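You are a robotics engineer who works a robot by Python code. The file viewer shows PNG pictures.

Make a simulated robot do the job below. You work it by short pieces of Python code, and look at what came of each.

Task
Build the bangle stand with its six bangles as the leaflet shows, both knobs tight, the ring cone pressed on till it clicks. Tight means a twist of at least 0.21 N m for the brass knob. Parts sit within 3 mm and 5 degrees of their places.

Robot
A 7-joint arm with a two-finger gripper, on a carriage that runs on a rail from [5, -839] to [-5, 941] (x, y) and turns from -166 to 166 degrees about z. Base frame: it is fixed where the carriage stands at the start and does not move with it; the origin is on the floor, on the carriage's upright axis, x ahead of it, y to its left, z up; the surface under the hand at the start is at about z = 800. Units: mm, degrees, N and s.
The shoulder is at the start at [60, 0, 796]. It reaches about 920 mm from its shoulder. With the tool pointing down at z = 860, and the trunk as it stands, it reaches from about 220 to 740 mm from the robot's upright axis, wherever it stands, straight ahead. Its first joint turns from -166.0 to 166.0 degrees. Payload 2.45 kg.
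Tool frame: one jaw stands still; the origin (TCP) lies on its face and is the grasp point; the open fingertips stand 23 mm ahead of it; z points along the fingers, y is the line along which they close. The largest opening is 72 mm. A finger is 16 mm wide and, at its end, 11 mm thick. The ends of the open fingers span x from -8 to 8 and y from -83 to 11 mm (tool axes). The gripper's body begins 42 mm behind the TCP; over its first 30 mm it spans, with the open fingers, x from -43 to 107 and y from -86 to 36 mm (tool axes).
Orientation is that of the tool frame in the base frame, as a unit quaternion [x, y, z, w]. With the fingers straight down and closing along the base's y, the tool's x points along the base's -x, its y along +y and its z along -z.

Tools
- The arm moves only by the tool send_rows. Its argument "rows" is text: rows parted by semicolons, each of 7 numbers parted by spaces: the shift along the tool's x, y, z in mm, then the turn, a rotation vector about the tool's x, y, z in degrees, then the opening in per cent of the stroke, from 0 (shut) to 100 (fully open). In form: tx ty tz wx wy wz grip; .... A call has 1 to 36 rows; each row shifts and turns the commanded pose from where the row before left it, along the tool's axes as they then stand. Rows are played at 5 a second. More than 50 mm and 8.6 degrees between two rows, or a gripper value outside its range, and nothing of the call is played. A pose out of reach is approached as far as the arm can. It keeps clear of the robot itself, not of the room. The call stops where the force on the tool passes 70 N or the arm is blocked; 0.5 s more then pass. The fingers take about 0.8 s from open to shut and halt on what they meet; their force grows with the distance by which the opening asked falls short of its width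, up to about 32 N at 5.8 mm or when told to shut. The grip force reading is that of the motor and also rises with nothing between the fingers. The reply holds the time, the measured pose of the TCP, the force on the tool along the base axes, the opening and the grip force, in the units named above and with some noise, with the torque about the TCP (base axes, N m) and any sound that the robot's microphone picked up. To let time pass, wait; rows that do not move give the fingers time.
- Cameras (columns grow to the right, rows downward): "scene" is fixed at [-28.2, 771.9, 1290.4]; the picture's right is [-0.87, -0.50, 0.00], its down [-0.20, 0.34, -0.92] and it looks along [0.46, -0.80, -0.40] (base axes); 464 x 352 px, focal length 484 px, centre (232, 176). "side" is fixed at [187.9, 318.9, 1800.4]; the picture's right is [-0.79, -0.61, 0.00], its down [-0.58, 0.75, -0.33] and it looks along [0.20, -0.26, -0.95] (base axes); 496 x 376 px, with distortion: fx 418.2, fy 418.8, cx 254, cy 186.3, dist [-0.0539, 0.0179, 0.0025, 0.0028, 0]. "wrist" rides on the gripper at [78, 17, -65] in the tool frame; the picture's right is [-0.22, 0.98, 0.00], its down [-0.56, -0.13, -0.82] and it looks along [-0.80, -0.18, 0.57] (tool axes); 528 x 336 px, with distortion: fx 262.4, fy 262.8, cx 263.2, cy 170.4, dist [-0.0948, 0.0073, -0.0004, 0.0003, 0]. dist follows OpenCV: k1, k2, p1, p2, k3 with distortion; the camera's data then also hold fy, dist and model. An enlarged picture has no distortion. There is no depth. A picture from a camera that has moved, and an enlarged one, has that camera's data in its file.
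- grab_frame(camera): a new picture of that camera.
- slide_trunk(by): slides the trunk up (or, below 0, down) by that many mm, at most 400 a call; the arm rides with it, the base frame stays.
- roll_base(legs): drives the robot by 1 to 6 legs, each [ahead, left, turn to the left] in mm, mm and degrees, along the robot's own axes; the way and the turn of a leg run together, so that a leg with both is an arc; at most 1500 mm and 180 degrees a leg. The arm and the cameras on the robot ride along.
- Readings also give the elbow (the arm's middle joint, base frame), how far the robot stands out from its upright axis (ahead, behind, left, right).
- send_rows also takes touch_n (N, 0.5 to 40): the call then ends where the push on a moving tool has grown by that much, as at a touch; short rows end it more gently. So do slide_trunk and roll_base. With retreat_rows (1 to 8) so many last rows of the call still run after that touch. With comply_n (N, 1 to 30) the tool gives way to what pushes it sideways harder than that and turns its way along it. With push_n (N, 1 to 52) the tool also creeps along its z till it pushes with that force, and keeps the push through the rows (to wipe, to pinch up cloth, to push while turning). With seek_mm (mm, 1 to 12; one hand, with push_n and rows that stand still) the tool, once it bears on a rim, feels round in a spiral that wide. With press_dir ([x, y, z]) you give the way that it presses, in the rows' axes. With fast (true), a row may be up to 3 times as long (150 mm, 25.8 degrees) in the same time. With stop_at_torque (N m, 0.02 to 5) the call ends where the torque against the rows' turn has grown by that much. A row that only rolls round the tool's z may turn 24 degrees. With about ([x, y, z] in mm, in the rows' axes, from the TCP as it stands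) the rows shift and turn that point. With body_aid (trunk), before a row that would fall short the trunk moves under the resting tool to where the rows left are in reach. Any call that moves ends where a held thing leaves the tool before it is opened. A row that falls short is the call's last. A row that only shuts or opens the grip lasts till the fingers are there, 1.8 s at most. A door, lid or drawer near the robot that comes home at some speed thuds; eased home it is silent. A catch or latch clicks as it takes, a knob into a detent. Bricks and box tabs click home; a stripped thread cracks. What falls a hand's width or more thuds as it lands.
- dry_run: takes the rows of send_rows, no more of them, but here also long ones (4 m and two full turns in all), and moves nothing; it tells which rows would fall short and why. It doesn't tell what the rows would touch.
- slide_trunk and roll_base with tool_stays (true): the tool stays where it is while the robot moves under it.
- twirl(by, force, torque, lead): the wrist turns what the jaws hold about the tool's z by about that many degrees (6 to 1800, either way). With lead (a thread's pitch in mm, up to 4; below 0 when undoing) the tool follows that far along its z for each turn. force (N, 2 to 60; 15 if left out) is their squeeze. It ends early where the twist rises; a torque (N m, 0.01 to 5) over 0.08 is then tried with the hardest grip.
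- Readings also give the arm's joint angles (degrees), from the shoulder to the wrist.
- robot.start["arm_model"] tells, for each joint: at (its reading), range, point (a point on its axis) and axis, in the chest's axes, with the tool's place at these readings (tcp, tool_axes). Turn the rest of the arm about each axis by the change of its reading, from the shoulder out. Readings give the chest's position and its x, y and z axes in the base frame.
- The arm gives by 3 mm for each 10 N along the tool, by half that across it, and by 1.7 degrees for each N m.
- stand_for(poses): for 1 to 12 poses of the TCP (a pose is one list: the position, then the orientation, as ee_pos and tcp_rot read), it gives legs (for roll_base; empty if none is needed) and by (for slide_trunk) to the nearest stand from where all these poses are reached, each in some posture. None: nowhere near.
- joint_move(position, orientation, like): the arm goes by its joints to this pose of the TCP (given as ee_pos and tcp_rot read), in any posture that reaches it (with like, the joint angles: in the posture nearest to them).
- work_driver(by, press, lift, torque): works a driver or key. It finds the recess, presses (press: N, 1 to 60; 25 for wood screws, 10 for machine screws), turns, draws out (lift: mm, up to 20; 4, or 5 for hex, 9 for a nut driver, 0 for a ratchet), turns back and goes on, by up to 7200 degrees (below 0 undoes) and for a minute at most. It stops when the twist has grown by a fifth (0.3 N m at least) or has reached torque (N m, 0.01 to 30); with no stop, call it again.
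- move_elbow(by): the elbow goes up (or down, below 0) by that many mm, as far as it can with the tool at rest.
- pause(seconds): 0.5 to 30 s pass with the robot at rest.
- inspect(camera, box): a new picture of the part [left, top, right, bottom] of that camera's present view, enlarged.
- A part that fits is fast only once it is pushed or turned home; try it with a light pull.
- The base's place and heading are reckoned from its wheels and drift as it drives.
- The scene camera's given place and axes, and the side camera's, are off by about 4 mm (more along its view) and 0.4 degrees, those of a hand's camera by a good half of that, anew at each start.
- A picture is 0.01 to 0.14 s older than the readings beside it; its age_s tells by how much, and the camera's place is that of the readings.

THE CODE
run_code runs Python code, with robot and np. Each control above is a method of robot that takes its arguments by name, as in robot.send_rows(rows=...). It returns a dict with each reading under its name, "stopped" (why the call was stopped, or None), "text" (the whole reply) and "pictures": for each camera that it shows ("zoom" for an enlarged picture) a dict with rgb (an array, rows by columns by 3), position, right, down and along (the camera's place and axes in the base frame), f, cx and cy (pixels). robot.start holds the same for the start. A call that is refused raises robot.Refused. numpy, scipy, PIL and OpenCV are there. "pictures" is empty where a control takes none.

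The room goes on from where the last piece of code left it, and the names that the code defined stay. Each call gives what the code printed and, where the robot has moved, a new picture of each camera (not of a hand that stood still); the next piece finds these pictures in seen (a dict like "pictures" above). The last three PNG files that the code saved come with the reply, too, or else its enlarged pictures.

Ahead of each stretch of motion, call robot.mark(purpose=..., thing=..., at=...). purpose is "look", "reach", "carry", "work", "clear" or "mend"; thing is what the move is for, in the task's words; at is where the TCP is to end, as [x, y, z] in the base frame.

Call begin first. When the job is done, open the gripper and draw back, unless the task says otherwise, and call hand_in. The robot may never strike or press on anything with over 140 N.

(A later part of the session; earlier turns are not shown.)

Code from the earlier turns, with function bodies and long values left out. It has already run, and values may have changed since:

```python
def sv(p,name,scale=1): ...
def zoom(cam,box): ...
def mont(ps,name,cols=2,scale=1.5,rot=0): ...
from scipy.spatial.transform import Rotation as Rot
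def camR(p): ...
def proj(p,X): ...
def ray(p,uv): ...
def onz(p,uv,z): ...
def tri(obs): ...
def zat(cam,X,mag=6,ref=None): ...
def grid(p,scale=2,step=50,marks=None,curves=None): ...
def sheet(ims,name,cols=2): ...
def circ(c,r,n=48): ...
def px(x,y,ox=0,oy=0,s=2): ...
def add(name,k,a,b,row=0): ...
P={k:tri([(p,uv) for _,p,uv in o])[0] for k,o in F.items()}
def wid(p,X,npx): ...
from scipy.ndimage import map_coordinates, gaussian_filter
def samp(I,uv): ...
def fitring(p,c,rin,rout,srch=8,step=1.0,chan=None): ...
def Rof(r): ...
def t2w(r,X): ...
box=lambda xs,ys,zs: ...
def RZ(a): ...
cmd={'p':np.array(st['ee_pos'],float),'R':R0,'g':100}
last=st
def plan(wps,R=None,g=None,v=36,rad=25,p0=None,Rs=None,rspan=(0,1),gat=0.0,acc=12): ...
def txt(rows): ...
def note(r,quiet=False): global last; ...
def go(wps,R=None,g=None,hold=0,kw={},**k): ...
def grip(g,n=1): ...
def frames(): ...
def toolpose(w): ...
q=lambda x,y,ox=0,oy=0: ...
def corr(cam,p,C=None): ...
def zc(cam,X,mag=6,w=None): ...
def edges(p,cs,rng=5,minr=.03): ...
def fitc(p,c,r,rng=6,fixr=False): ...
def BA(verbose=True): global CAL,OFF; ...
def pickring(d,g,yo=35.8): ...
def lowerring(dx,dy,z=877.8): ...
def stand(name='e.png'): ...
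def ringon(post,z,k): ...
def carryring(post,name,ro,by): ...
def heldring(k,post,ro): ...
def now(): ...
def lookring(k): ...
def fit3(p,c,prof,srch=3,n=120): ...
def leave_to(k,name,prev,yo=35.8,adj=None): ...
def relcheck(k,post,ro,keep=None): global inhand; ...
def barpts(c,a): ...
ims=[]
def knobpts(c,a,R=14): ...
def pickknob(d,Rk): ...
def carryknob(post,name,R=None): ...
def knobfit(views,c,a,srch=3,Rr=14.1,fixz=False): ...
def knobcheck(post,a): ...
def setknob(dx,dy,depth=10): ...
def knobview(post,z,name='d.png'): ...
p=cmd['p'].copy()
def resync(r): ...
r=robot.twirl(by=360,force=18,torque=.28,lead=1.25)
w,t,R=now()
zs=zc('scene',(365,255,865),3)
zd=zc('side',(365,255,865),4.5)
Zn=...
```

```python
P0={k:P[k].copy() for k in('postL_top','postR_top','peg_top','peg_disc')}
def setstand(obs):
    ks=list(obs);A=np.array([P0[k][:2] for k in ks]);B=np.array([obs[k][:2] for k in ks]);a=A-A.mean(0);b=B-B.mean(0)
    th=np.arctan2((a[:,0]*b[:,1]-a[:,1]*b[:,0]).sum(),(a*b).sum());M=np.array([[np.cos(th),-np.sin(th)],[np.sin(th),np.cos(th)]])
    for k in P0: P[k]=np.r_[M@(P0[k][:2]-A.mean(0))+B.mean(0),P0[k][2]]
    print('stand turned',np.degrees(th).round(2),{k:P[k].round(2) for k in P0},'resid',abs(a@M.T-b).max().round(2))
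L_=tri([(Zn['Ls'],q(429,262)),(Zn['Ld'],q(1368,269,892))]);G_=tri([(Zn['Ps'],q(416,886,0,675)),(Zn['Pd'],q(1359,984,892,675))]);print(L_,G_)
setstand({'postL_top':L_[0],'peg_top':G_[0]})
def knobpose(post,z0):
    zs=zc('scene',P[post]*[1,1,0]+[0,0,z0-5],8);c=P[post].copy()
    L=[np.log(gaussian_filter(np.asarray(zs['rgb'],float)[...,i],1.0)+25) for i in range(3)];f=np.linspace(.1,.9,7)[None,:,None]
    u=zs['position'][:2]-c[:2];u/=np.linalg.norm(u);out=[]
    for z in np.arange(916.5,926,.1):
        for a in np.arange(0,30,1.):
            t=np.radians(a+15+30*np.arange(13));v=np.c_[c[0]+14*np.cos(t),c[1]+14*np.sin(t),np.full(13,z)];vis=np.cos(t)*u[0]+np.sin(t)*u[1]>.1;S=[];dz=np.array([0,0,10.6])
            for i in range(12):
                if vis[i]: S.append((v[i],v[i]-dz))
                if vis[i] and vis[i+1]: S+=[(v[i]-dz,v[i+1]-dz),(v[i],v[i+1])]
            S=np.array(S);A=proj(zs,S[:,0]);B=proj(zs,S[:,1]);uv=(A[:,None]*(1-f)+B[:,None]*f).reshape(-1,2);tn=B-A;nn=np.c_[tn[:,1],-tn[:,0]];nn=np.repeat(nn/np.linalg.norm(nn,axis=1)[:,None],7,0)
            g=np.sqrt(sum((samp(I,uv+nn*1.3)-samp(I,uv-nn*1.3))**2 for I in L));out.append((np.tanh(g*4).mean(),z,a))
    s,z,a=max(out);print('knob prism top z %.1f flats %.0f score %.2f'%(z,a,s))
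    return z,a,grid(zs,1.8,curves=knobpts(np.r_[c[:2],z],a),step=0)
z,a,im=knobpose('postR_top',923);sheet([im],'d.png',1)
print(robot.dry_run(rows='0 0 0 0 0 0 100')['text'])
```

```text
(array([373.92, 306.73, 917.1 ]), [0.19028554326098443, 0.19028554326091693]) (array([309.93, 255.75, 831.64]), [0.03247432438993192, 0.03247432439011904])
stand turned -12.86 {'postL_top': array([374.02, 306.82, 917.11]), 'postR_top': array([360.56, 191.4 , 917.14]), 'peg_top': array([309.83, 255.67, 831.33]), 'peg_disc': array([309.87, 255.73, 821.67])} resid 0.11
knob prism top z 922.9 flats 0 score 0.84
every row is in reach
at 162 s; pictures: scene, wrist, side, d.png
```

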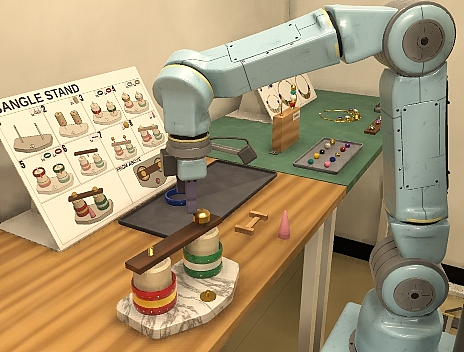

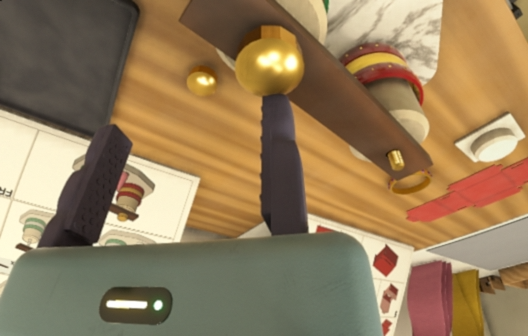

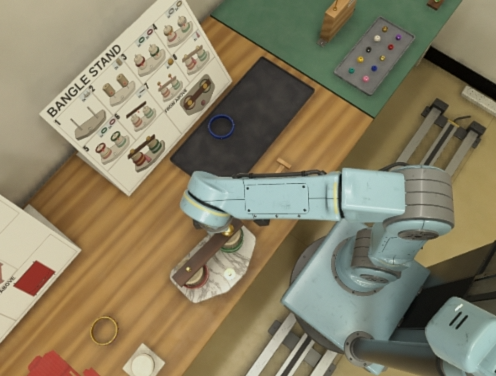

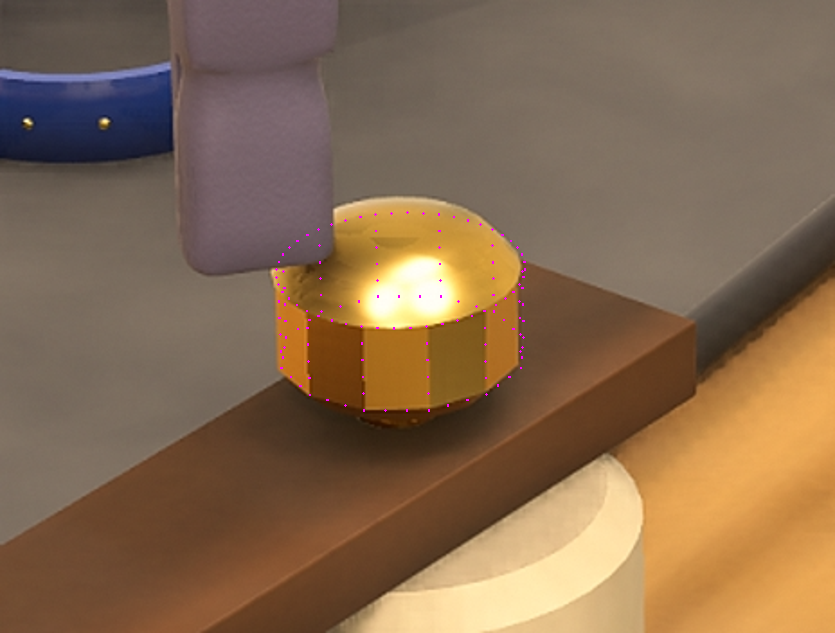

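```python
cmd['R']=R;cmd['p']=t.copy()
Rk=RZ(150);c=P['postR_top'];tg=c+Rk.apply([0,17.5,0]);tg[2]=937
p=cmd['p'].copy()
robot.mark(purpose='mend',thing='first brass knob',at=list(tg))
rows1,p1,_,_=plan([p+[0,0,12],[tg[0],tg[1],961]],R=Rk,g=50,rad=4,rspan=(.2,1),v=3,acc=3,gat=.3)
rows2,p2,_,_=plan([tg],p0=p1,Rs=Rk,g=50,v=8,acc=5)
print(len(rows1),len(rows2),robot.dry_run(rows=txt(rows1+rows2))['text'])
r=robot.send_rows(rows=txt(rows1+rows2+[[0]*6+[50]]),touch_n=5);cmd.update(p=p2,R=Rk,g=50);note(r)
def knobrel(post,z,a):
    w,t,R=now();c=P[post]*[1,1,0]+[0,0,z]
    zw=zc('wrist',c-[0,0,4],2.6,w);k,s=knobfit([zw],c,a,Rr=14.0)
    X=zw['position']+(k[:3]-zw['position'])*(z-zw['position'][2])/(k[2]-zw['position'][2])
    print('knob',k,s,'in tool',R.inv().apply(k[:3]-t),'at known z',R.inv().apply(X-t))
    zs=zc('scene',c-[0,0,4],7);m=list(t+R.apply(box((-8,8),(0,-last['gripper_width']),(23,))))
    sheet([grid(zw,1.8,curves=knobpts(k[:3],k[3]),step=0),grid(zs,1.8,curves=knobpts(c,a),marks=m,step=0)],'d.png')
knobrel('postR_top',922.9,0)
try: print(robot.dry_run(rows=txt([[0,0,.08,0,0,23.08,50]]*13),about=[0,-17.5,0])['text'])
except Exception as ex: print(ex)
```

```text
16 4 every row is in reach
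t: 166.4 | ee_pos: [351.6, 177.7, 936.1] | tcp_rot: [0.966, -0.259, 0.0, 0.0] | contact_force: [0.0, -1.1, 0.0] | torque: [0.01, -0.04, 0.02] | gripper_width: 35.8 | gripper_force: 0.0 | joint angles: [-21.8, -1.8, 9.2, 113.7, -22.6, 80.6, -142.0] | joints allow a turn about the tool's z of: [310.0, -30.0]
  meas-cmd [-0.21  1.46 -0.9 ] [-0.   -0.   -0.02] stopped None
  cam-cmd [-1.03  0.21 -1.49] [ 0.07  0.05 -0.13] est [351.26 176.92 935.97]
knob [361.81 192.21 921.67   2.51] 0.83 in tool [  1.47 -18.51  14.31] at known z [  2.65 -17.96  13.08]
every row is in reach
at 166 s; pictures: scene, wrist, side, d.png
```

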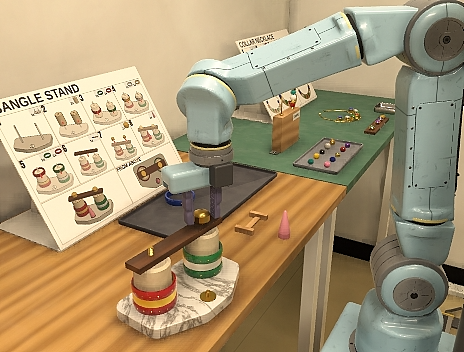

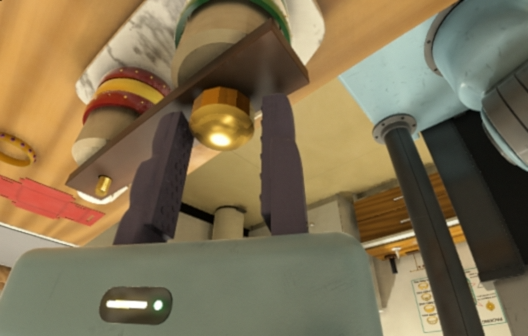

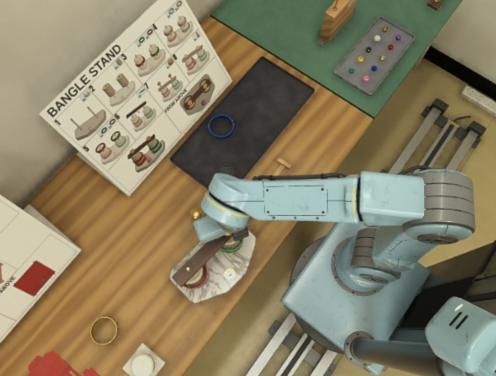

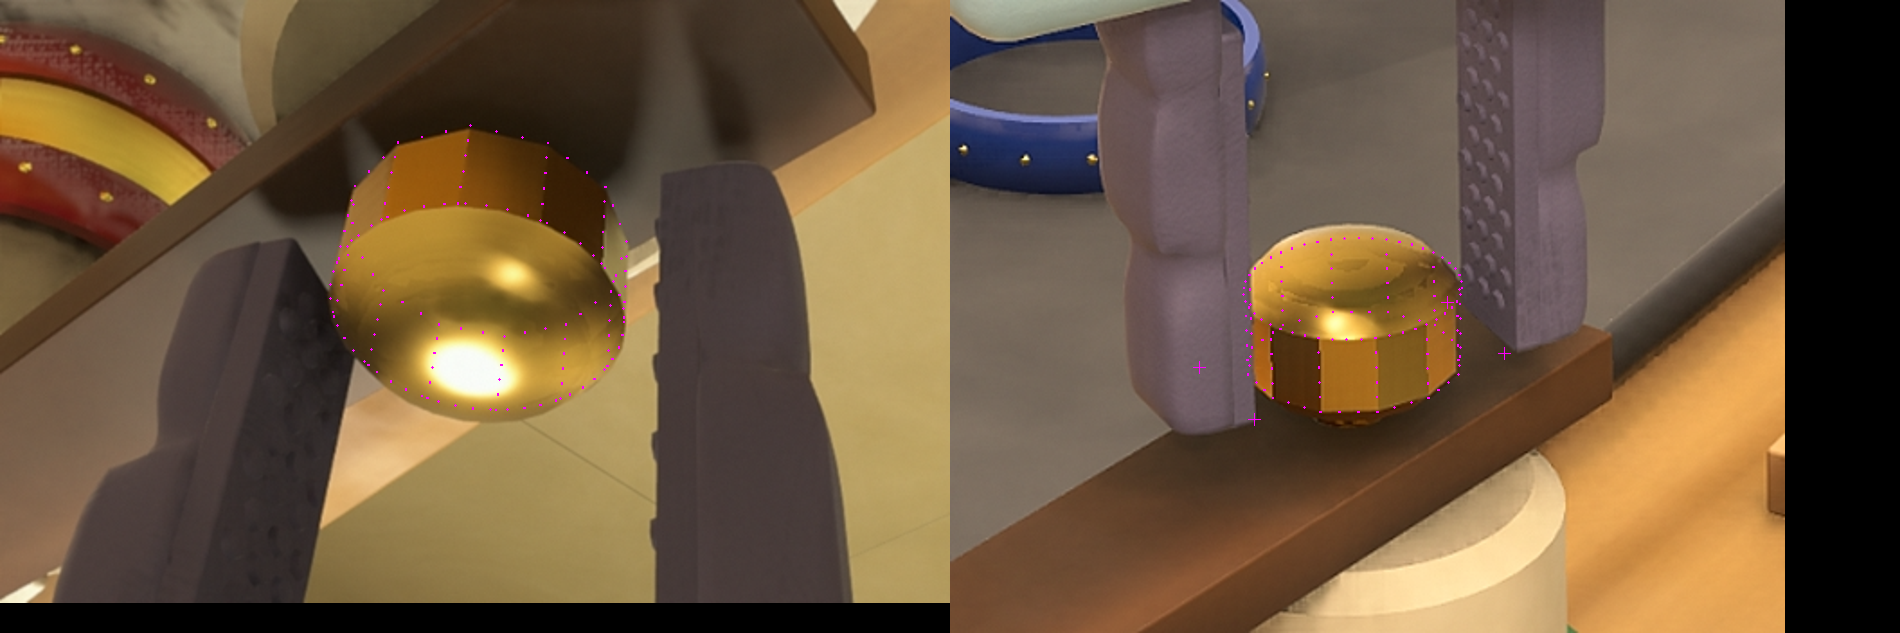

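```python
def trows(rows,about=None,quiet=False,**kw):
    if about is not None: kw['about']=list(about)
    r=robot.send_rows(rows=txt(rows),**kw);a=np.zeros(3) if about is None else np.array(about,float)
    p=cmd['p']+cmd['R'].apply(a);R=cmd['R']
    for x in rows: p=p+R.apply(x[:3]);R=R*Rot.from_rotvec(x[3:6],degrees=True)
    cmd.update(p=p-R.apply(a),R=R,g=rows[-1][6]);note(r,quiet)
    if r['stopped']: cmd['p']=np.array(r['ee_pos'],float);cmd['R']=Rot.from_quat(r['tcp_rot'])
    return r
def yaw(R): 
    y=R.apply([0,1,0]);return np.degrees(np.arctan2(-y[0],y[1]))
def restand(post='postL_top'):
    obs={}
    zs=zc('scene',P['peg_disc'],8);best=None
    for dx in(-3,0,3):
        for dy in(-3,0,3):
            try: f=fitc(zs,P['peg_disc']+[dx,dy,0],13,8,True)
            except Exception: continue
            if best is None or f[2]>best[2]: best=f
    print('peg disc',best,best[0]-P['peg_disc'])
    z2=zc('scene',(P['postL_top']+P['postR_top'])/2+[-15,0,-45],3.3)
    return grid(z2,1.8,step=0,curves=[circ(P['peg_disc'],13),circ(P['postL_top'],3,12),circ(P['postL_top']-[0,0,26],27.7),circ(P['postR_top']-[0,0,26],27.7)])
GK=32
robot.mark(purpose='work',thing='first brass knob',at=[c[0],c[1],931.7])
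r=trows([[1.2,-2.8,0,0,0,0,50],[.7,-1.8,0,0,0,0,50],[0,0,0,0,0,0,GK]])
r=trows([[0,0,1.04/20,0,0,15,GK]]*20,about=[0,-13.4,0],stop_at_torque=.22)
print(yaw(cmd['R']))
z,a,im=knobpose('postR_top',922);sheet([im,restand()],'d.png')
```

```text
t: 168.2 | ee_pos: [355.3, 179.9, 936.0] | tcp_rot: [0.966, -0.259, 0.0, 0.0] | contact_force: [0.9, 0.5, 0.0] | torque: [0.04, 0.01, -0.02] | gripper_width: 26.6 | gripper_force: 18.8 | joint angles: [-21.9, -1.2, 9.3, 113.0, -22.8, 80.7, -141.7] | joints allow a turn about the tool's z of: [310.0, -30.0]
  meas-cmd [-0.46  0.62 -1.  ] [-0.   -0.   -0.02] stopped None
Traceback (most recent call last):
  File "code60", line 25, in <module>
    r=trows([[0,0,1.04/20,0,0,15,GK]]*20,about=[0,-13.4,0],stop_at_torque=.22)
  File "code60", line 3, in trows
    r=robot.send_rows(rows=txt(rows),**kw);a=np.zeros(3) if about is None else np.array(about,float)
Refused: row 1 steps farther than a row can; nothing moved
at 168 s; pictures: scene, wrist, side
```

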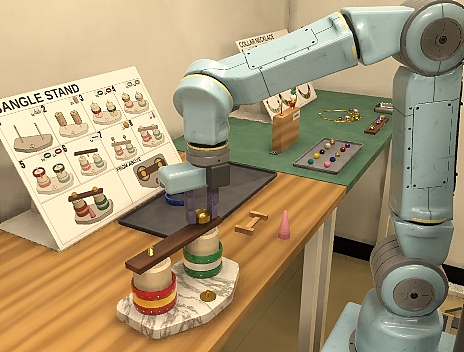

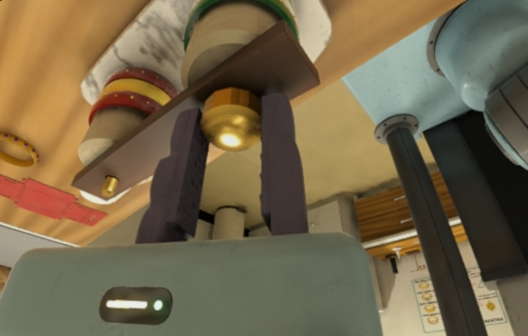

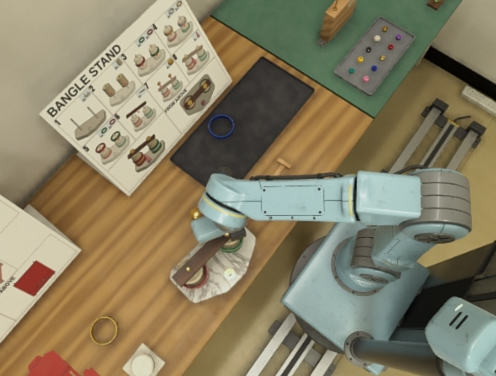

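```python
r=trows([[0,0,1.04/36,0,0,300/36,GK]]*36,about=[0,-13.4,0],stop_at_torque=.22)
print(yaw(cmd['R']))
z,a,im=knobpose('postR_top',922);sheet([im,restand()],'d.png')
```

```text
t: 175.8 | ee_pos: [369.4, 178.8, 936.3] | tcp_rot: [0.966, 0.257, -0.002, 0.003] | contact_force: [1.0, -2.9, -1.3] | torque: [-0.03, 0.0, 0.1] | gripper_width: 26.6 | gripper_force: 18.6 | joint angles: [-22.6, 0.6, 7.8, 111.2, -23.6, 81.1, 157.5] | joints allow a turn about the tool's z of: [10.0, -330.0]
  meas-cmd [ 0.24 -0.48  0.34] [-0.39  0.13 -0.2 ] stopped None
-150.00000000000006
knob prism top z 922.1 flats 0 score 0.49
peg disc (array([310.46, 254.84, 821.67]), 13.0, 144) [ 0.59 -0.89  0.  ]
at 176 s; pictures: scene, wrist, side, d.png
```

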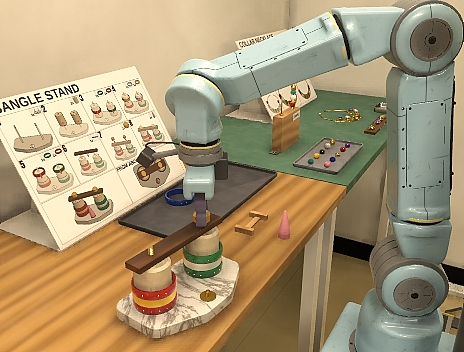

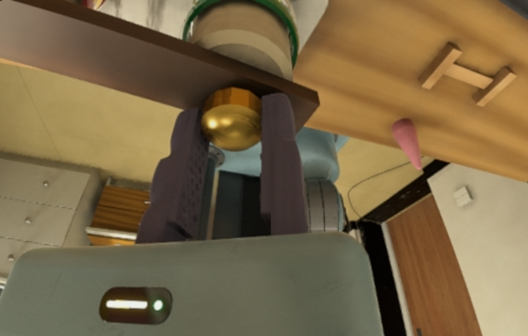

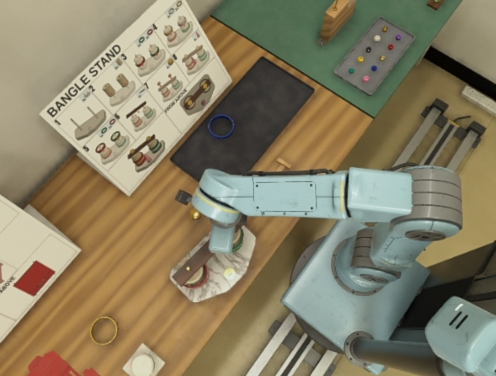

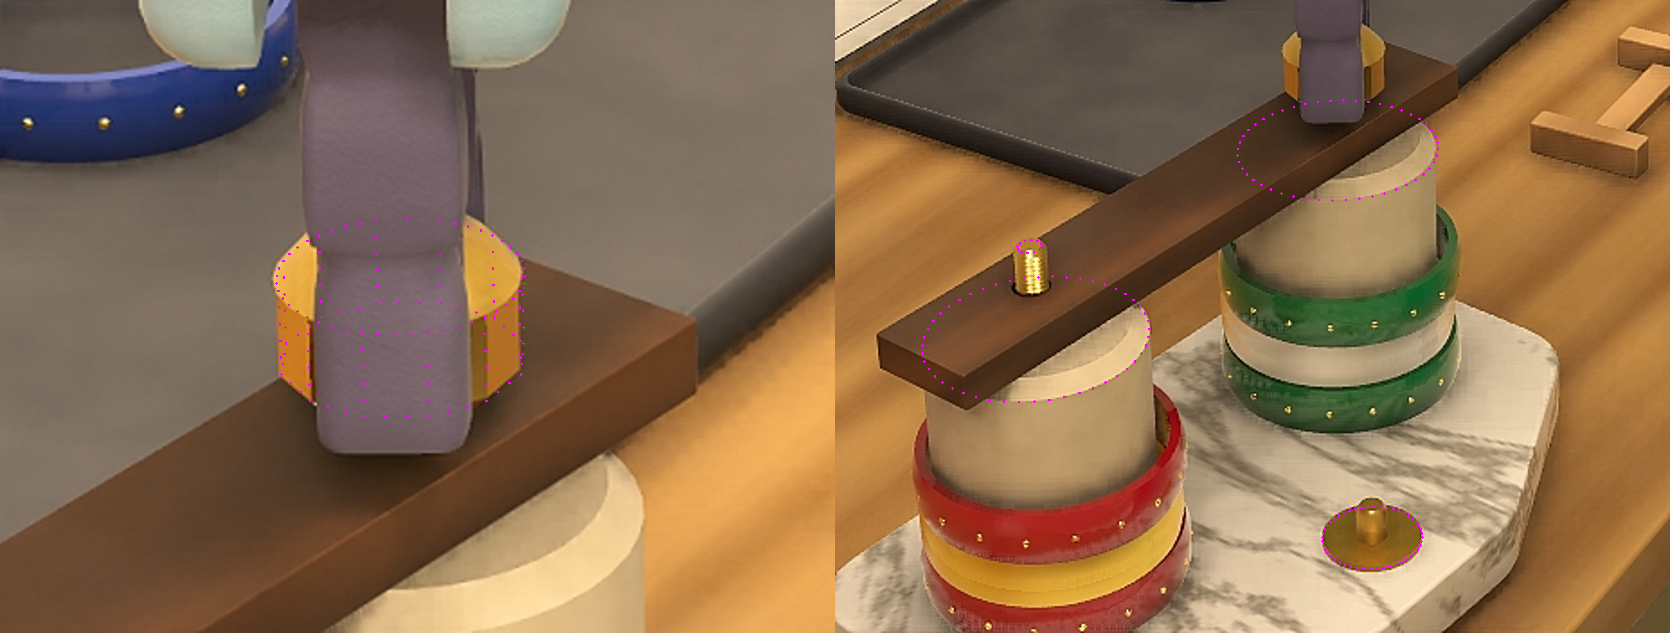

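```python
def back(deg=300):
    trows([[0,0,0,0,0,0,52],[0,4.6,0,0,0,0,52]],quiet=True)
    n=int(np.ceil(deg/21));wts=np.array([.5]+[1]*(n-1)+[.5]);wts*=deg/wts.sum()
    return trows([[0,0,0,0,0,-x,52] for x in wts]+[[0]*6+[52]],about=[0,-18,0],fast=True)
def knobrel(post,z,a,show=True):
    w,t,R=now();c=P[post]*[1,1,0]+[0,0,z]
    zw=zc('wrist',c-[0,0,4],2.6,w);k,s=knobfit([zw],c,a,Rr=14.0)
    X=zw['position']+(k[:3]-zw['position'])*(z-zw['position'][2])/(k[2]-zw['position'][2])
    a1=R.inv().apply(k[:3]-t);a2=R.inv().apply(X-t)
    print('knob',k,s,'in tool',a1,'at known z',a2)
    return (a1+a2)/2,grid(zw,1.8,curves=knobpts(k[:3],k[3]),step=0)
def trackstand():
    obs={}
    for k,rr in(('postL_top',3.05),('peg_disc',13)):
        for cam in(('side','scene') if k=='postL_top' else ('scene',)):
            z_=zc(cam,P[k],8);best=(None,0,0)
            for dx in(-2,0,2):
                for dy in(-2,0,2):
                    try: f=fitc(z_,P[k]+[dx,dy,0],rr,6,True)
                    except Exception: continue
                    if f[2]>best[2]: best=f
            if best[2]>110: obs[k]=best[0];break
    if len(obs)==2: setstand(obs)
    else: print('only',obs)
r=back();trackstand()
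z,a,im=knobpose('postR_top',922);kt,im2=knobrel('postR_top',z,a);sheet([im,im2],'d.png')
```

```text
t: 180.3 | ee_pos: [353.0, 174.7, 937.2] | tcp_rot: [0.966, -0.257, 0.0, 0.002] | contact_force: [-0.2, -0.6, 0.0] | torque: [-0.03, 0.0, -0.01] | gripper_width: 36.8 | gripper_force: 0.0 | joint angles: [-19.5, -1.7, 11.2, 113.4, -22.9, 81.0, -142.7] | joints allow a turn about the tool's z of: [310.0, -30.0]
  meas-cmd [-0.46 -0.59  1.24] [-0.22  0.06  0.2 ] stopped None
stand turned -12.6 {'postL_top': array([374.4 , 306.25, 917.11]), 'postR_top': array([361.47, 190.77, 917.14]), 'peg_top': array([310.44, 254.81, 831.33]), 'peg_disc': array([310.48, 254.87, 821.67])} resid 0.02
knob prism top z 921.5 flats 3 score 0.87
  cam-cmd [-1.5   0.54  1.02] [-0.19  0.16  0.19] est [352.6  175.3  936.91]
knob [362.2  190.87 921.01   2.45] 0.83 in tool [  0.6  -18.35  15.83] at known z [  1.07 -18.13  15.34]
at 180 s; pictures: scene, wrist, side, d.png
```

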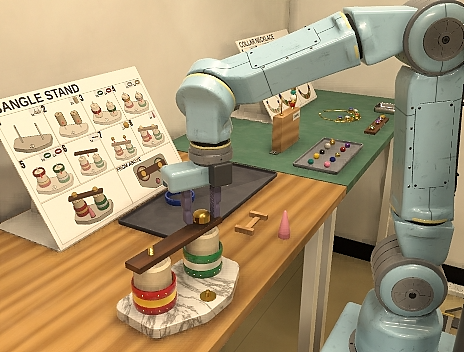

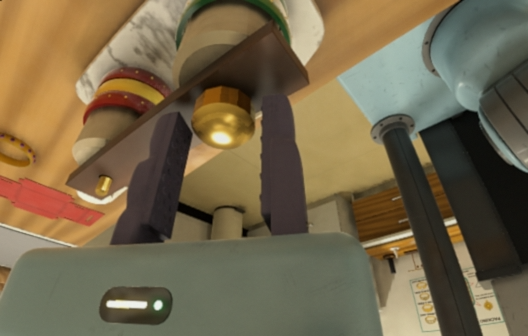

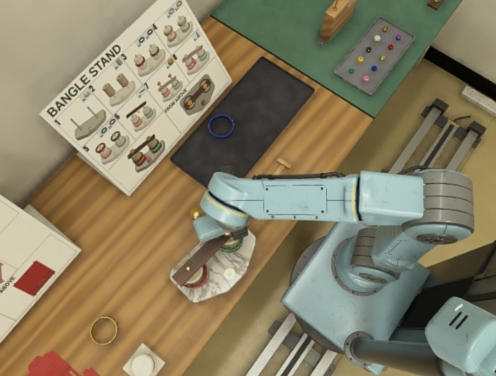

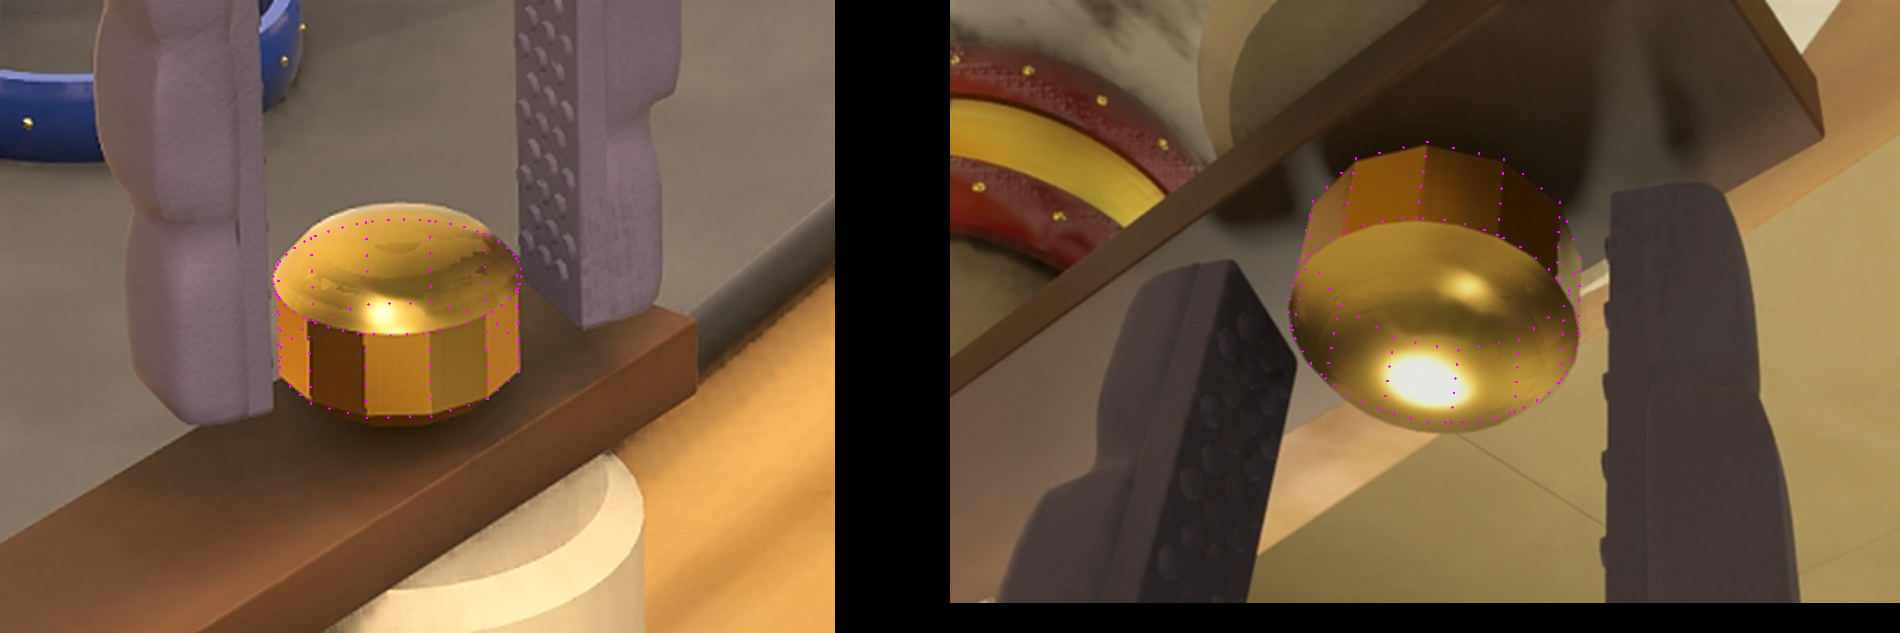

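```python
def closeon(kt,g=GK,dyaw=0):
    d=np.clip(kt-[0,-13.55,14.2],[-2.5,-7,-2],[2.5,-2,2])
    return trows([list(d*.6)+[0,0,0,52],list(d*.4)+[0,0,0,52],[0]*6+[g]],quiet=True)
def turn(deg=300,g=GK,lim=.22,n=36):
    return trows([[0,0,1.25*deg/360/n,0,0,deg/n,g]]*n,about=[0,-13.4,0],stop_at_torque=lim)
def axt(r):
    a=cmd['R'].apply([0,-13.4,0]);Fv=np.array(r.get('mean force',r['contact_force']));return r['torque'][2]-np.cross(a/1000,Fv)[2]
def cycle(post):
    global kt,z,a,ims
    closeon(kt);r=turn();print('  twist about knob axis %.3f'%axt(r))
    if r['stopped']: return False
    back();trackstand();z,a,im=knobpose(post,z-1);kt,im2=knobrel(post,z,a);ims=[im,im2];return True
for i in range(2):
    if not cycle('postR_top'): break
sheet(ims,'d.png')
```

```text
t: 189.2 | ee_pos: [368.3, 178.6, 934.6] | tcp_rot: [0.966, 0.258, -0.001, 0.0] | contact_force: [-2.1, -1.6, -1.2] | torque: [-0.02, -0.04, 0.1] | gripper_width: 27.0 | gripper_force: 21.8 | joint angles: [-21.5, 0.6, 8.6, 111.3, -23.1, 80.7, 157.1] | joints allow a turn about the tool's z of: [10.0, -330.0]
  meas-cmd [-1.63 -0.34  1.06] [-0.03  0.11 -0.09] stopped None
  twist about knob axis 0.065
t: 194.0 | ee_pos: [353.3, 175.0, 935.8] | tcp_rot: [0.966, -0.257, -0.001, 0.003] | contact_force: [-0.1, 0.1, 0.2] | torque: [0.0, 0.02, 0.01] | gripper_width: 37.0 | gripper_force: 0.1 | joint angles: [-18.3, -1.4, 12.3, 113.3, -22.8, 80.9, -142.8] | joints allow a turn about the tool's z of: [310.0, -30.0]
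  meas-cmd [-0.93  0.05  2.26] [-0.3  0.2  0.2] stopped None
stand turned -12.59 {'postL_top': array([374.41, 306.26, 917.11]), 'postR_top': array([361.48, 190.78, 917.14]), 'peg_top': array([310.45, 254.82, 831.33]), 'peg_disc': array([310.49, 254.88, 821.67])} resid 0.03
knob prism top z 920.4 flats 3 score 0.87
  cam-cmd [-0.44 -0.3   1.74] [-0.24  0.3   0.31] est [353.66 174.84 935.23]
knob [361.56 189.95 919.59   2.77] 0.82 in tool [ -0.58 -17.15  15.53] at known z [  0.2  -16.8   14.72]
t: 203.4 | ee_pos: [368.8, 179.2, 932.6] | tcp_rot: [0.966, 0.26, 0.0, 0.001] | contact_force: [2.3, 2.1, -1.0] | torque: [0.02, 0.0, -0.02] | gripper_width: 27.4 | gripper_force: 19.4 | joint angles: [-20.0, 0.5, 10.2, 111.6, -23.1, 80.4, 157.3] | joints allow a turn about the tool's z of: [10.0, -330.0]
  meas-cmd [-0.38  1.19  1.03] [-0.11 -0.03  0.13] stopped None
  twist about knob axis 0.021
t: 207.9 | ee_pos: [353.5, 174.8, 934.0] | tcp_rot: [0.967, -0.257, -0.003, 0.001] | contact_force: [-0.2, 0.6, 0.2] | torque: [0.0, 0.02, -0.01] | gripper_width: 37.4 | gripper_force: 0.0 | joint angles: [-17.3, -1.6, 13.0, 113.7, -22.5, 80.6, -143.2] | joints allow a turn about the tool's z of: [310.0, -30.0]
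  meas-cmd [0.02 0.77 2.43] [-0.02  0.36  0.23] stopped None
stand turned -12.86 {'postL_top': array([374.64, 305.88, 917.11]), 'postR_top': array([361.18, 190.46, 917.14]), 'peg_top': array([310.44, 254.73, 831.33]), 'peg_disc': array([310.48, 254.8 , 821.67])} resid 0.02
knob prism top z 919.4 flats 4 score 0.89
  cam-cmd [-1.25  1.04  1.63] [0.1  0.3  0.38] est [352.92 174.81 933.28]
knob [361.91 191.2  918.03   3.65] 0.82 in tool [ -0.21 -18.71  15.22] at known z [  1.12 -18.11  13.85]
at 208 s; pictures: scene, wrist, side, d.png
```

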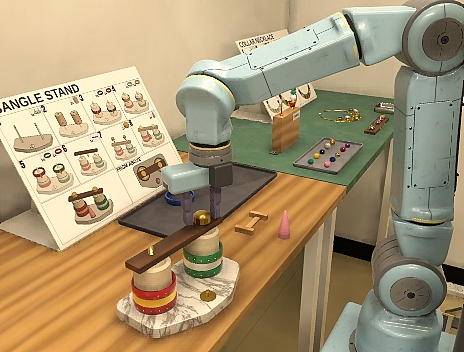

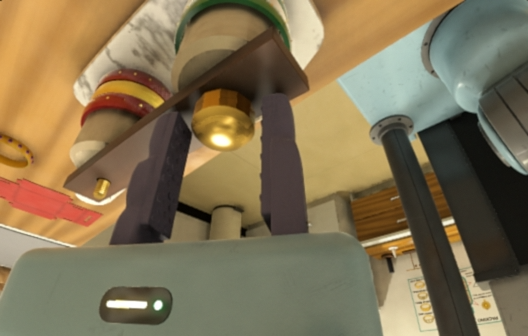

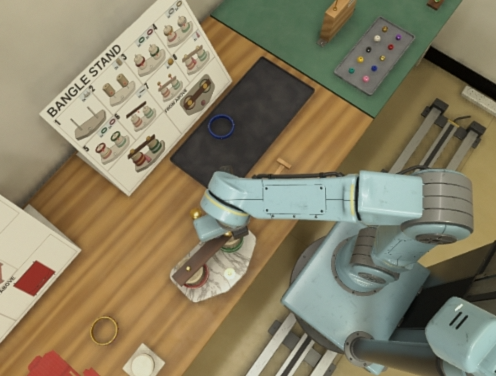

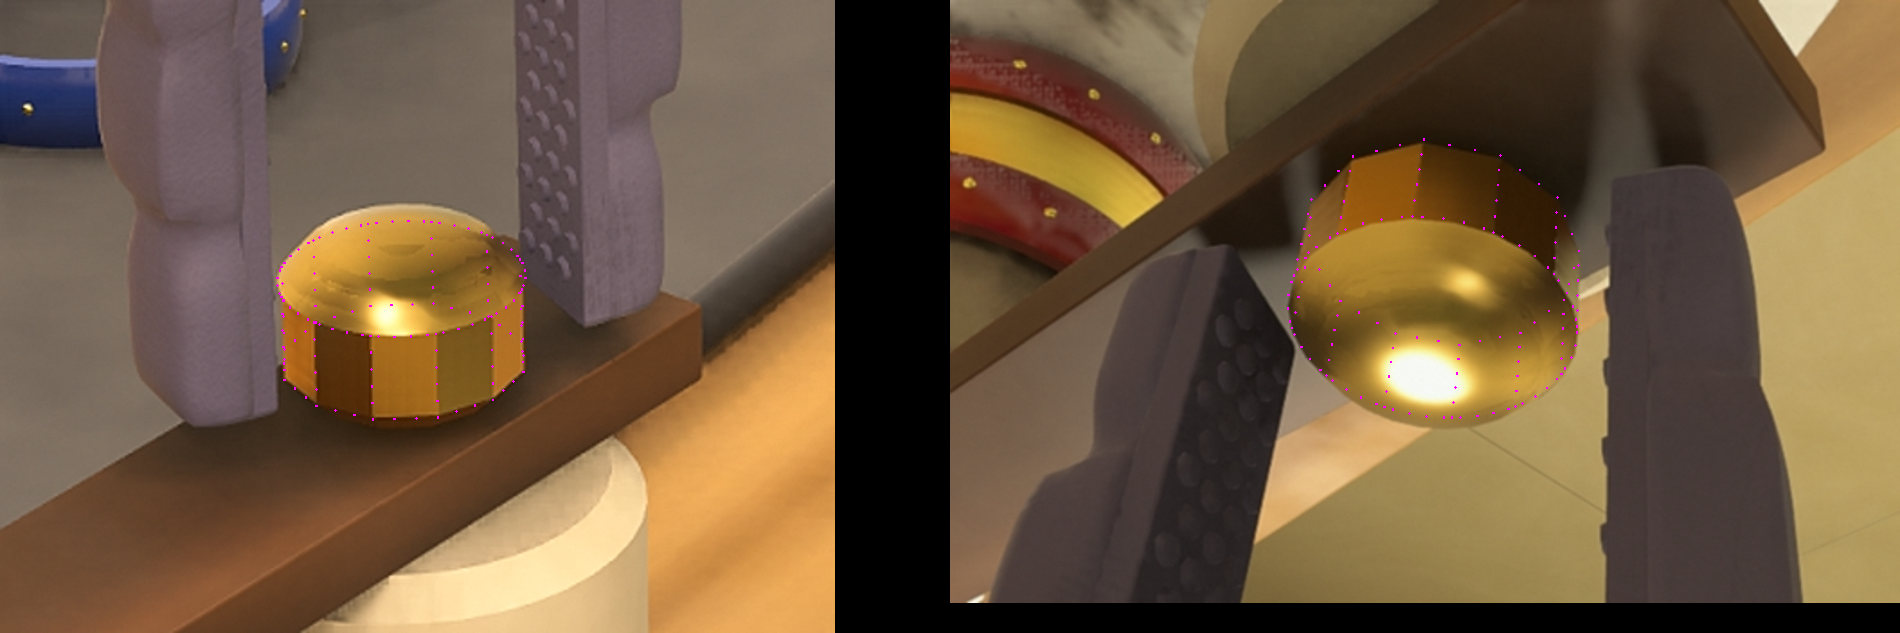

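```python
def closeon(kt,g=GK):
    d=np.clip(kt-[0,-13.55,14.2],[-2.5,-7,-2],[2.5,-2,2])
    Rm=Rot.from_quat(last['tcp_rot']);e=(Rm.inv()*cmd['R']).as_rotvec(degrees=True);e=e*.7 if np.linalg.norm(e)>.3 else e*0;Rc=cmd['R']
    r=trows([list(d*.6)+list(e)+[52],list(d*.4)+[0,0,0,52],[0]*6+[g]],quiet=True);cmd['R']=Rc
    cmd['p']=.5*cmd['p']+.5*np.array(r['ee_pos']);return r
if cycle('postR_top'):
    closeon(kt,25);r=turn(g=25,lim=.16);print('  twist about knob axis %.3f'%axt(r),yaw(cmd['R']))
trackstand();z,a,im=knobpose('postR_top',918);sheet([im,restand()],'d.png')
```

```text
t: 216.8 | ee_pos: [368.4, 178.7, 934.3] | tcp_rot: [0.966, 0.257, 0.001, -0.001] | contact_force: [-0.1, 3.4, -0.9] | torque: [-0.02, 0.03, -0.03] | gripper_width: 27.1 | gripper_force: 20.8 | joint angles: [-19.4, 0.5, 10.8, 111.6, -23.0, 80.2, 157.6] | joints allow a turn about the tool's z of: [10.0, -330.0]
  meas-cmd [-0.7   0.35  2.82] [ 0.14 -0.08 -0.2 ] stopped None
  twist about knob axis -0.008
t: 221.4 | ee_pos: [354.7, 173.5, 934.2] | tcp_rot: [0.967, -0.255, 0.001, -0.001] | contact_force: [0.2, 1.1, 0.0] | torque: [-0.01, 0.02, -0.02] | gripper_width: 36.7 | gripper_force: 0.1 | joint angles: [-16.9, -1.7, 13.3, 113.7, -22.4, 80.2, -143.1] | joints allow a turn about the tool's z of: [310.0, -30.0]
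  meas-cmd [ 1.3  -0.87  2.72] [ 0.08 -0.14  0.45] stopped None
stand turned -12.85 {'postL_top': array([374.65, 305.87, 917.11]), 'postR_top': array([361.19, 190.45, 917.14]), 'peg_top': array([310.45, 254.72, 831.33]), 'peg_disc': array([310.5 , 254.78, 821.67])} resid 0.01
knob prism top z 918.4 flats 4 score 0.88
  cam-cmd [0.88 0.33 2.04] [ 0.04 -0.03  0.39] est [354.32 174.17 933.48]
knob [362.28 190.76 916.97   3.57] 0.81 in tool [ -1.27 -18.34  16.53] at known z [  0.11 -17.73  15.1 ]
t: 225.6 | ee_pos: [349.1, 196.9, 931.6] | tcp_rot: [-0.514, 0.858, 0.001, 0.0] | contact_force: [-0.3, 1.7, -0.4] | torque: [-0.01, 0.02, -0.11] | gripper_width: 26.9 | gripper_force: 27.9 | joint angles: [-17.5, -0.3, 16.5, 112.7, -22.6, 80.0, -50.7] | joints allow a turn about the tool's z of: [220.0, -120.0] | stopped in row 12: the torque grew by the amount asked; the commanded pose is now the measured one
  meas-cmd [-19.93  18.23   1.41] [  -0.04    0.15 -148.15] stopped stopped in row 12: the torque grew by the amount asked; the commanded pose is now the measured one
  twist about knob axis -0.128 61.848968542755614
stand turned -12.86 {'postL_top': array([374.65, 305.86, 917.11]), 'postR_top': array([361.18, 190.45, 917.14]), 'peg_top': array([310.44, 254.72, 831.33]), 'peg_disc': array([310.49, 254.78, 821.67])} resid 0.02
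knob prism top z 918.1 flats 4 score 0.51
peg disc (array([310.47, 254.77, 821.67]), 13.0, 137) [-0.01 -0.02  0.  ]
at 226 s; pictures: scene, wrist, side, d.png
```

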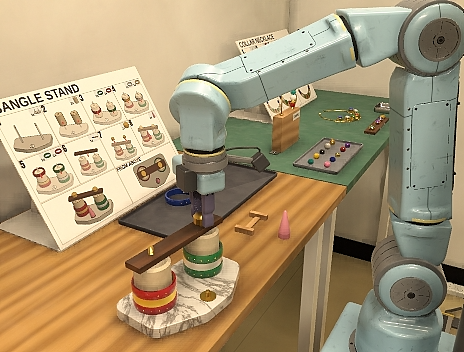

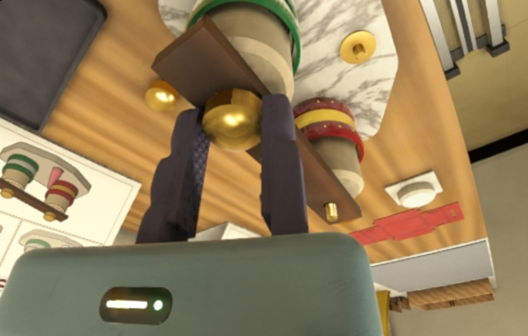

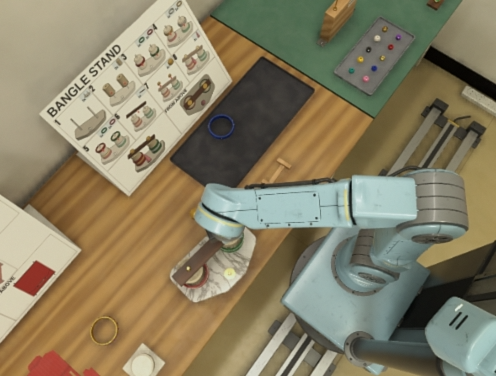

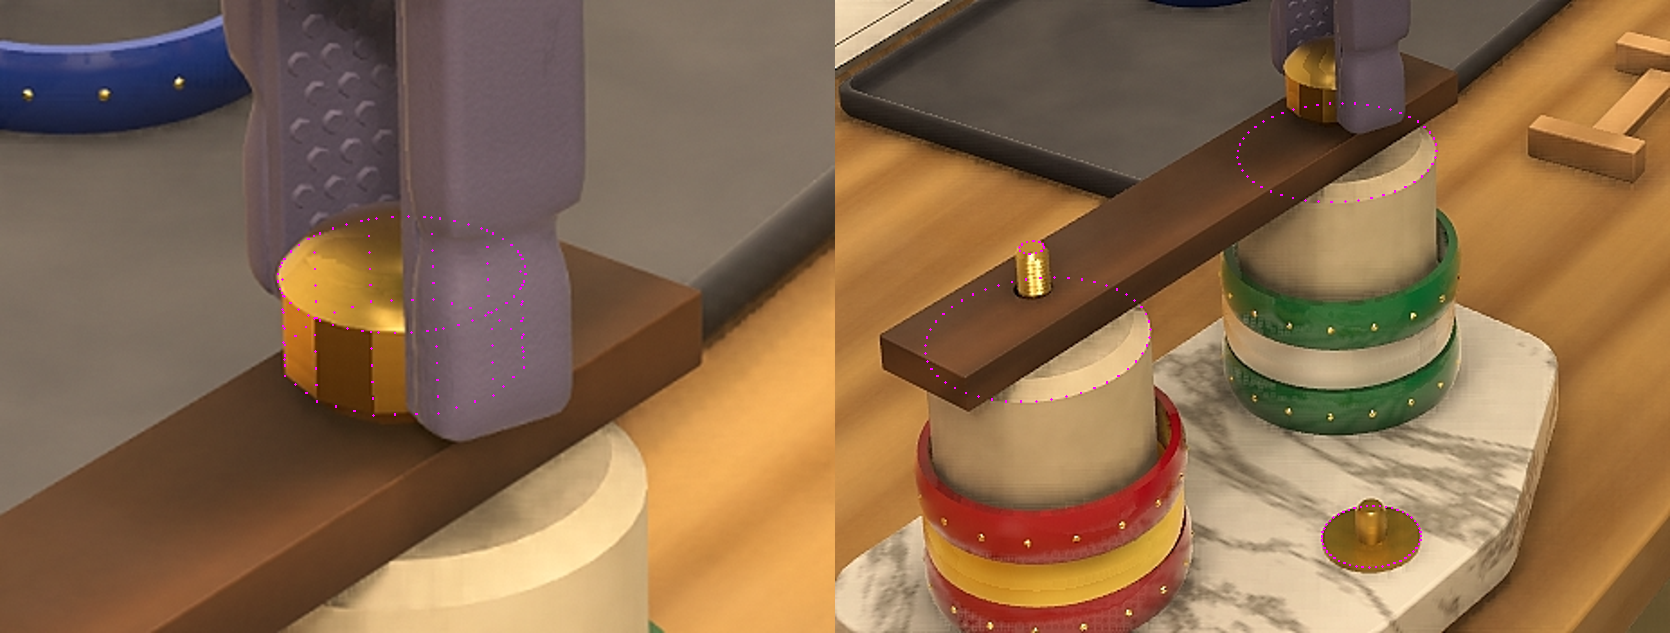

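```python
r=trows([[0,0,.004,0,0,1,25]]*6+[[0]*6+[25]]*2,about=[0,-13.4,0],stop_at_torque=.48)
print('  twist about knob axis %.3f'%axt(r),yaw(cmd['R']),yaw(Rot.from_quat(r['tcp_rot'])))
trackstand();z,a,im=knobpose('postR_top',918);sheet([im,restand()],'d.png')
```

```text
t: 228.0 | ee_pos: [350.5, 197.1, 932.4] | tcp_rot: [-0.471, 0.882, 0.002, -0.002] | contact_force: [-1.6, -1.1, -0.5] | mean force: [-2.7, -0.84, 0.29] | torque: [0.09, 0.07, 0.14] | gripper_width: 26.9 | gripper_force: 28.0 | joint angles: [-17.6, -0.1, 16.5, 112.5, -22.6, 80.2, -45.1] | joints allow a turn about the tool's z of: [210.0, -120.0]
  meas-cmd [ 0.67 -1.    0.82] [-0.    0.25  0.36] stopped None
  twist about knob axis 0.170 55.84896182096116 56.205392112343034
stand turned -12.86 {'postL_top': array([374.65, 305.86, 917.11]), 'postR_top': array([361.18, 190.45, 917.14]), 'peg_top': array([310.45, 254.72, 831.33]), 'peg_disc': array([310.49, 254.78, 821.67])} resid 0.02
knob prism top z 918.1 flats 2 score 0.50
peg disc (array([310.48, 254.77, 821.67]), 13.0, 138) [-0.01 -0.01  0.  ]
at 228 s; pictures: scene, wrist, side, d.png
```

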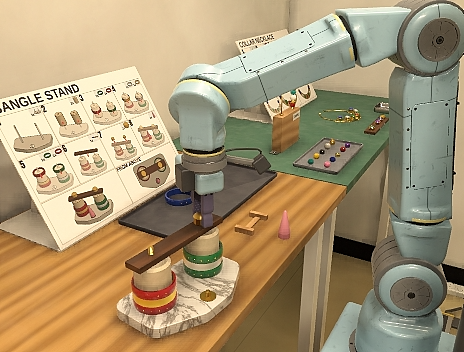

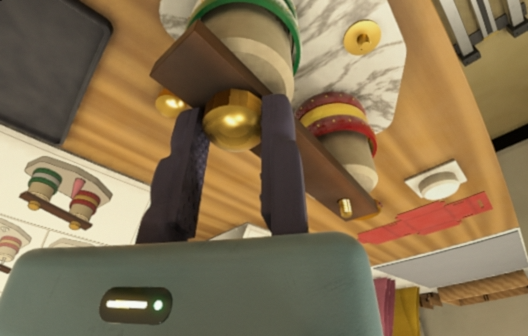

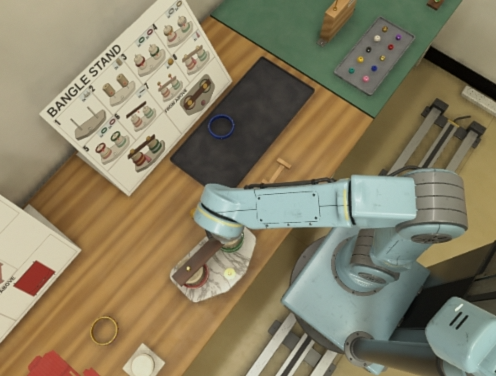

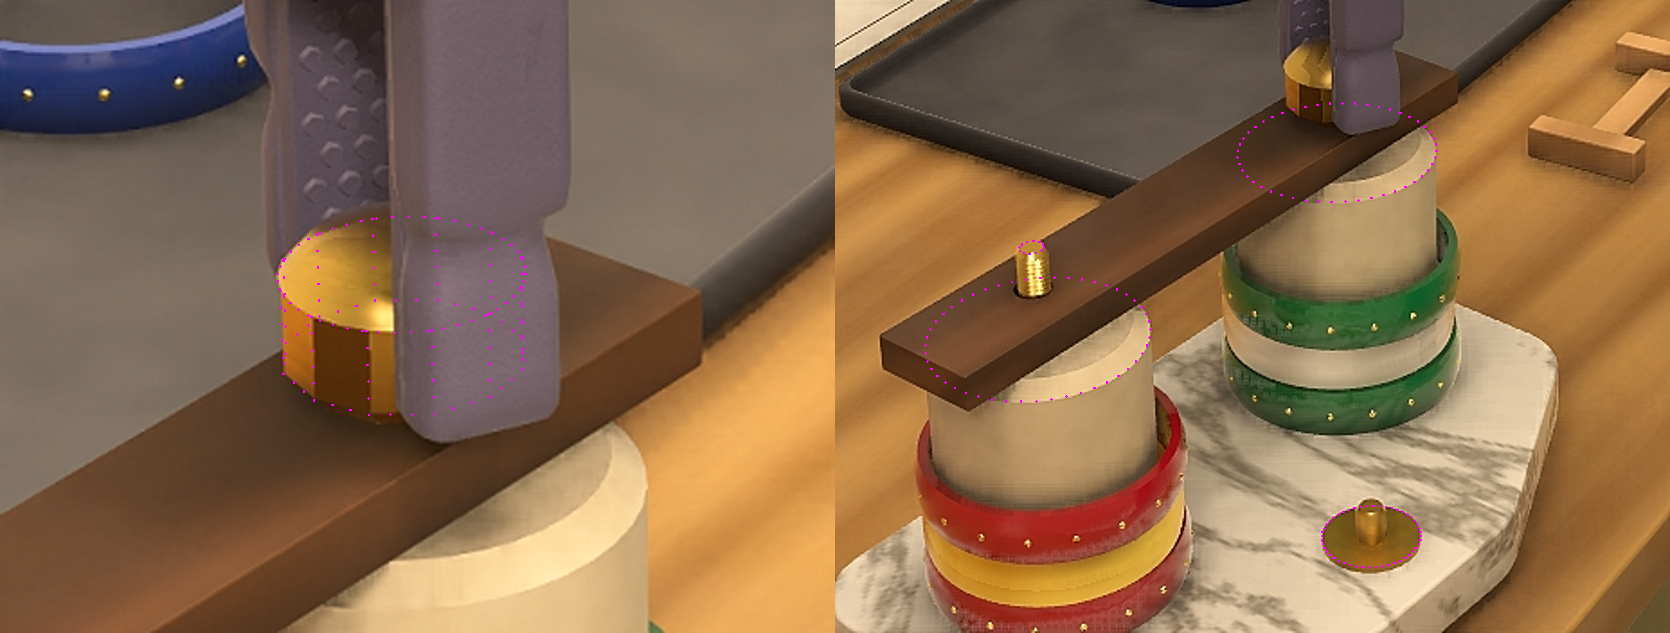

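```python
def tighten(deg,lim=.2,post='postR_top'):
    n=int(np.ceil(deg/1.5))
    r=trows([[0,0,1.25*deg/360/n,0,0,deg/n,15]]*n+[[0]*6+[15]]*3,about=[0,-13.4,0],stop_at_torque=lim)
    print('  twist about knob axis %.3f'%axt(r),yaw(cmd['R']),yaw(Rot.from_quat(r['tcp_rot'])))
    trackstand();z,a,im=knobpose(post,918);sheet([im,restand()],'d.png');return r
r=tighten(12)
```

```text
t: 231.1 | ee_pos: [351.6, 199.4, 932.2] | tcp_rot: [-0.377, 0.926, 0.002, -0.002] | contact_force: [0.4, 0.1, -0.5] | mean force: [0.0, 0.13, -0.27] | torque: [0.07, 0.04, 0.13] | gripper_width: 27.3 | gripper_force: 29.1 | joint angles: [-17.7, 0.2, 16.6, 112.1, -22.7, 80.2, -32.8] | joints allow a turn about the tool's z of: [200.0, -140.0]
  meas-cmd [-0.03 -0.84  0.66] [0.03 0.24 0.46] stopped None
  twist about knob axis 0.129 43.84894301481603 44.304844850159036
stand turned -12.86 {'postL_top': array([374.66, 305.87, 917.11]), 'postR_top': array([361.19, 190.45, 917.14]), 'peg_top': array([310.46, 254.72, 831.33]), 'peg_disc': array([310.5 , 254.78, 821.67])} resid 0.01
knob prism top z 917.9 flats 1 score 0.48
peg disc (array([310.48, 254.77, 821.67]), 13.0, 139) [-0.02 -0.01  0.  ]
at 231 s; pictures: scene, wrist, side, d.png
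```

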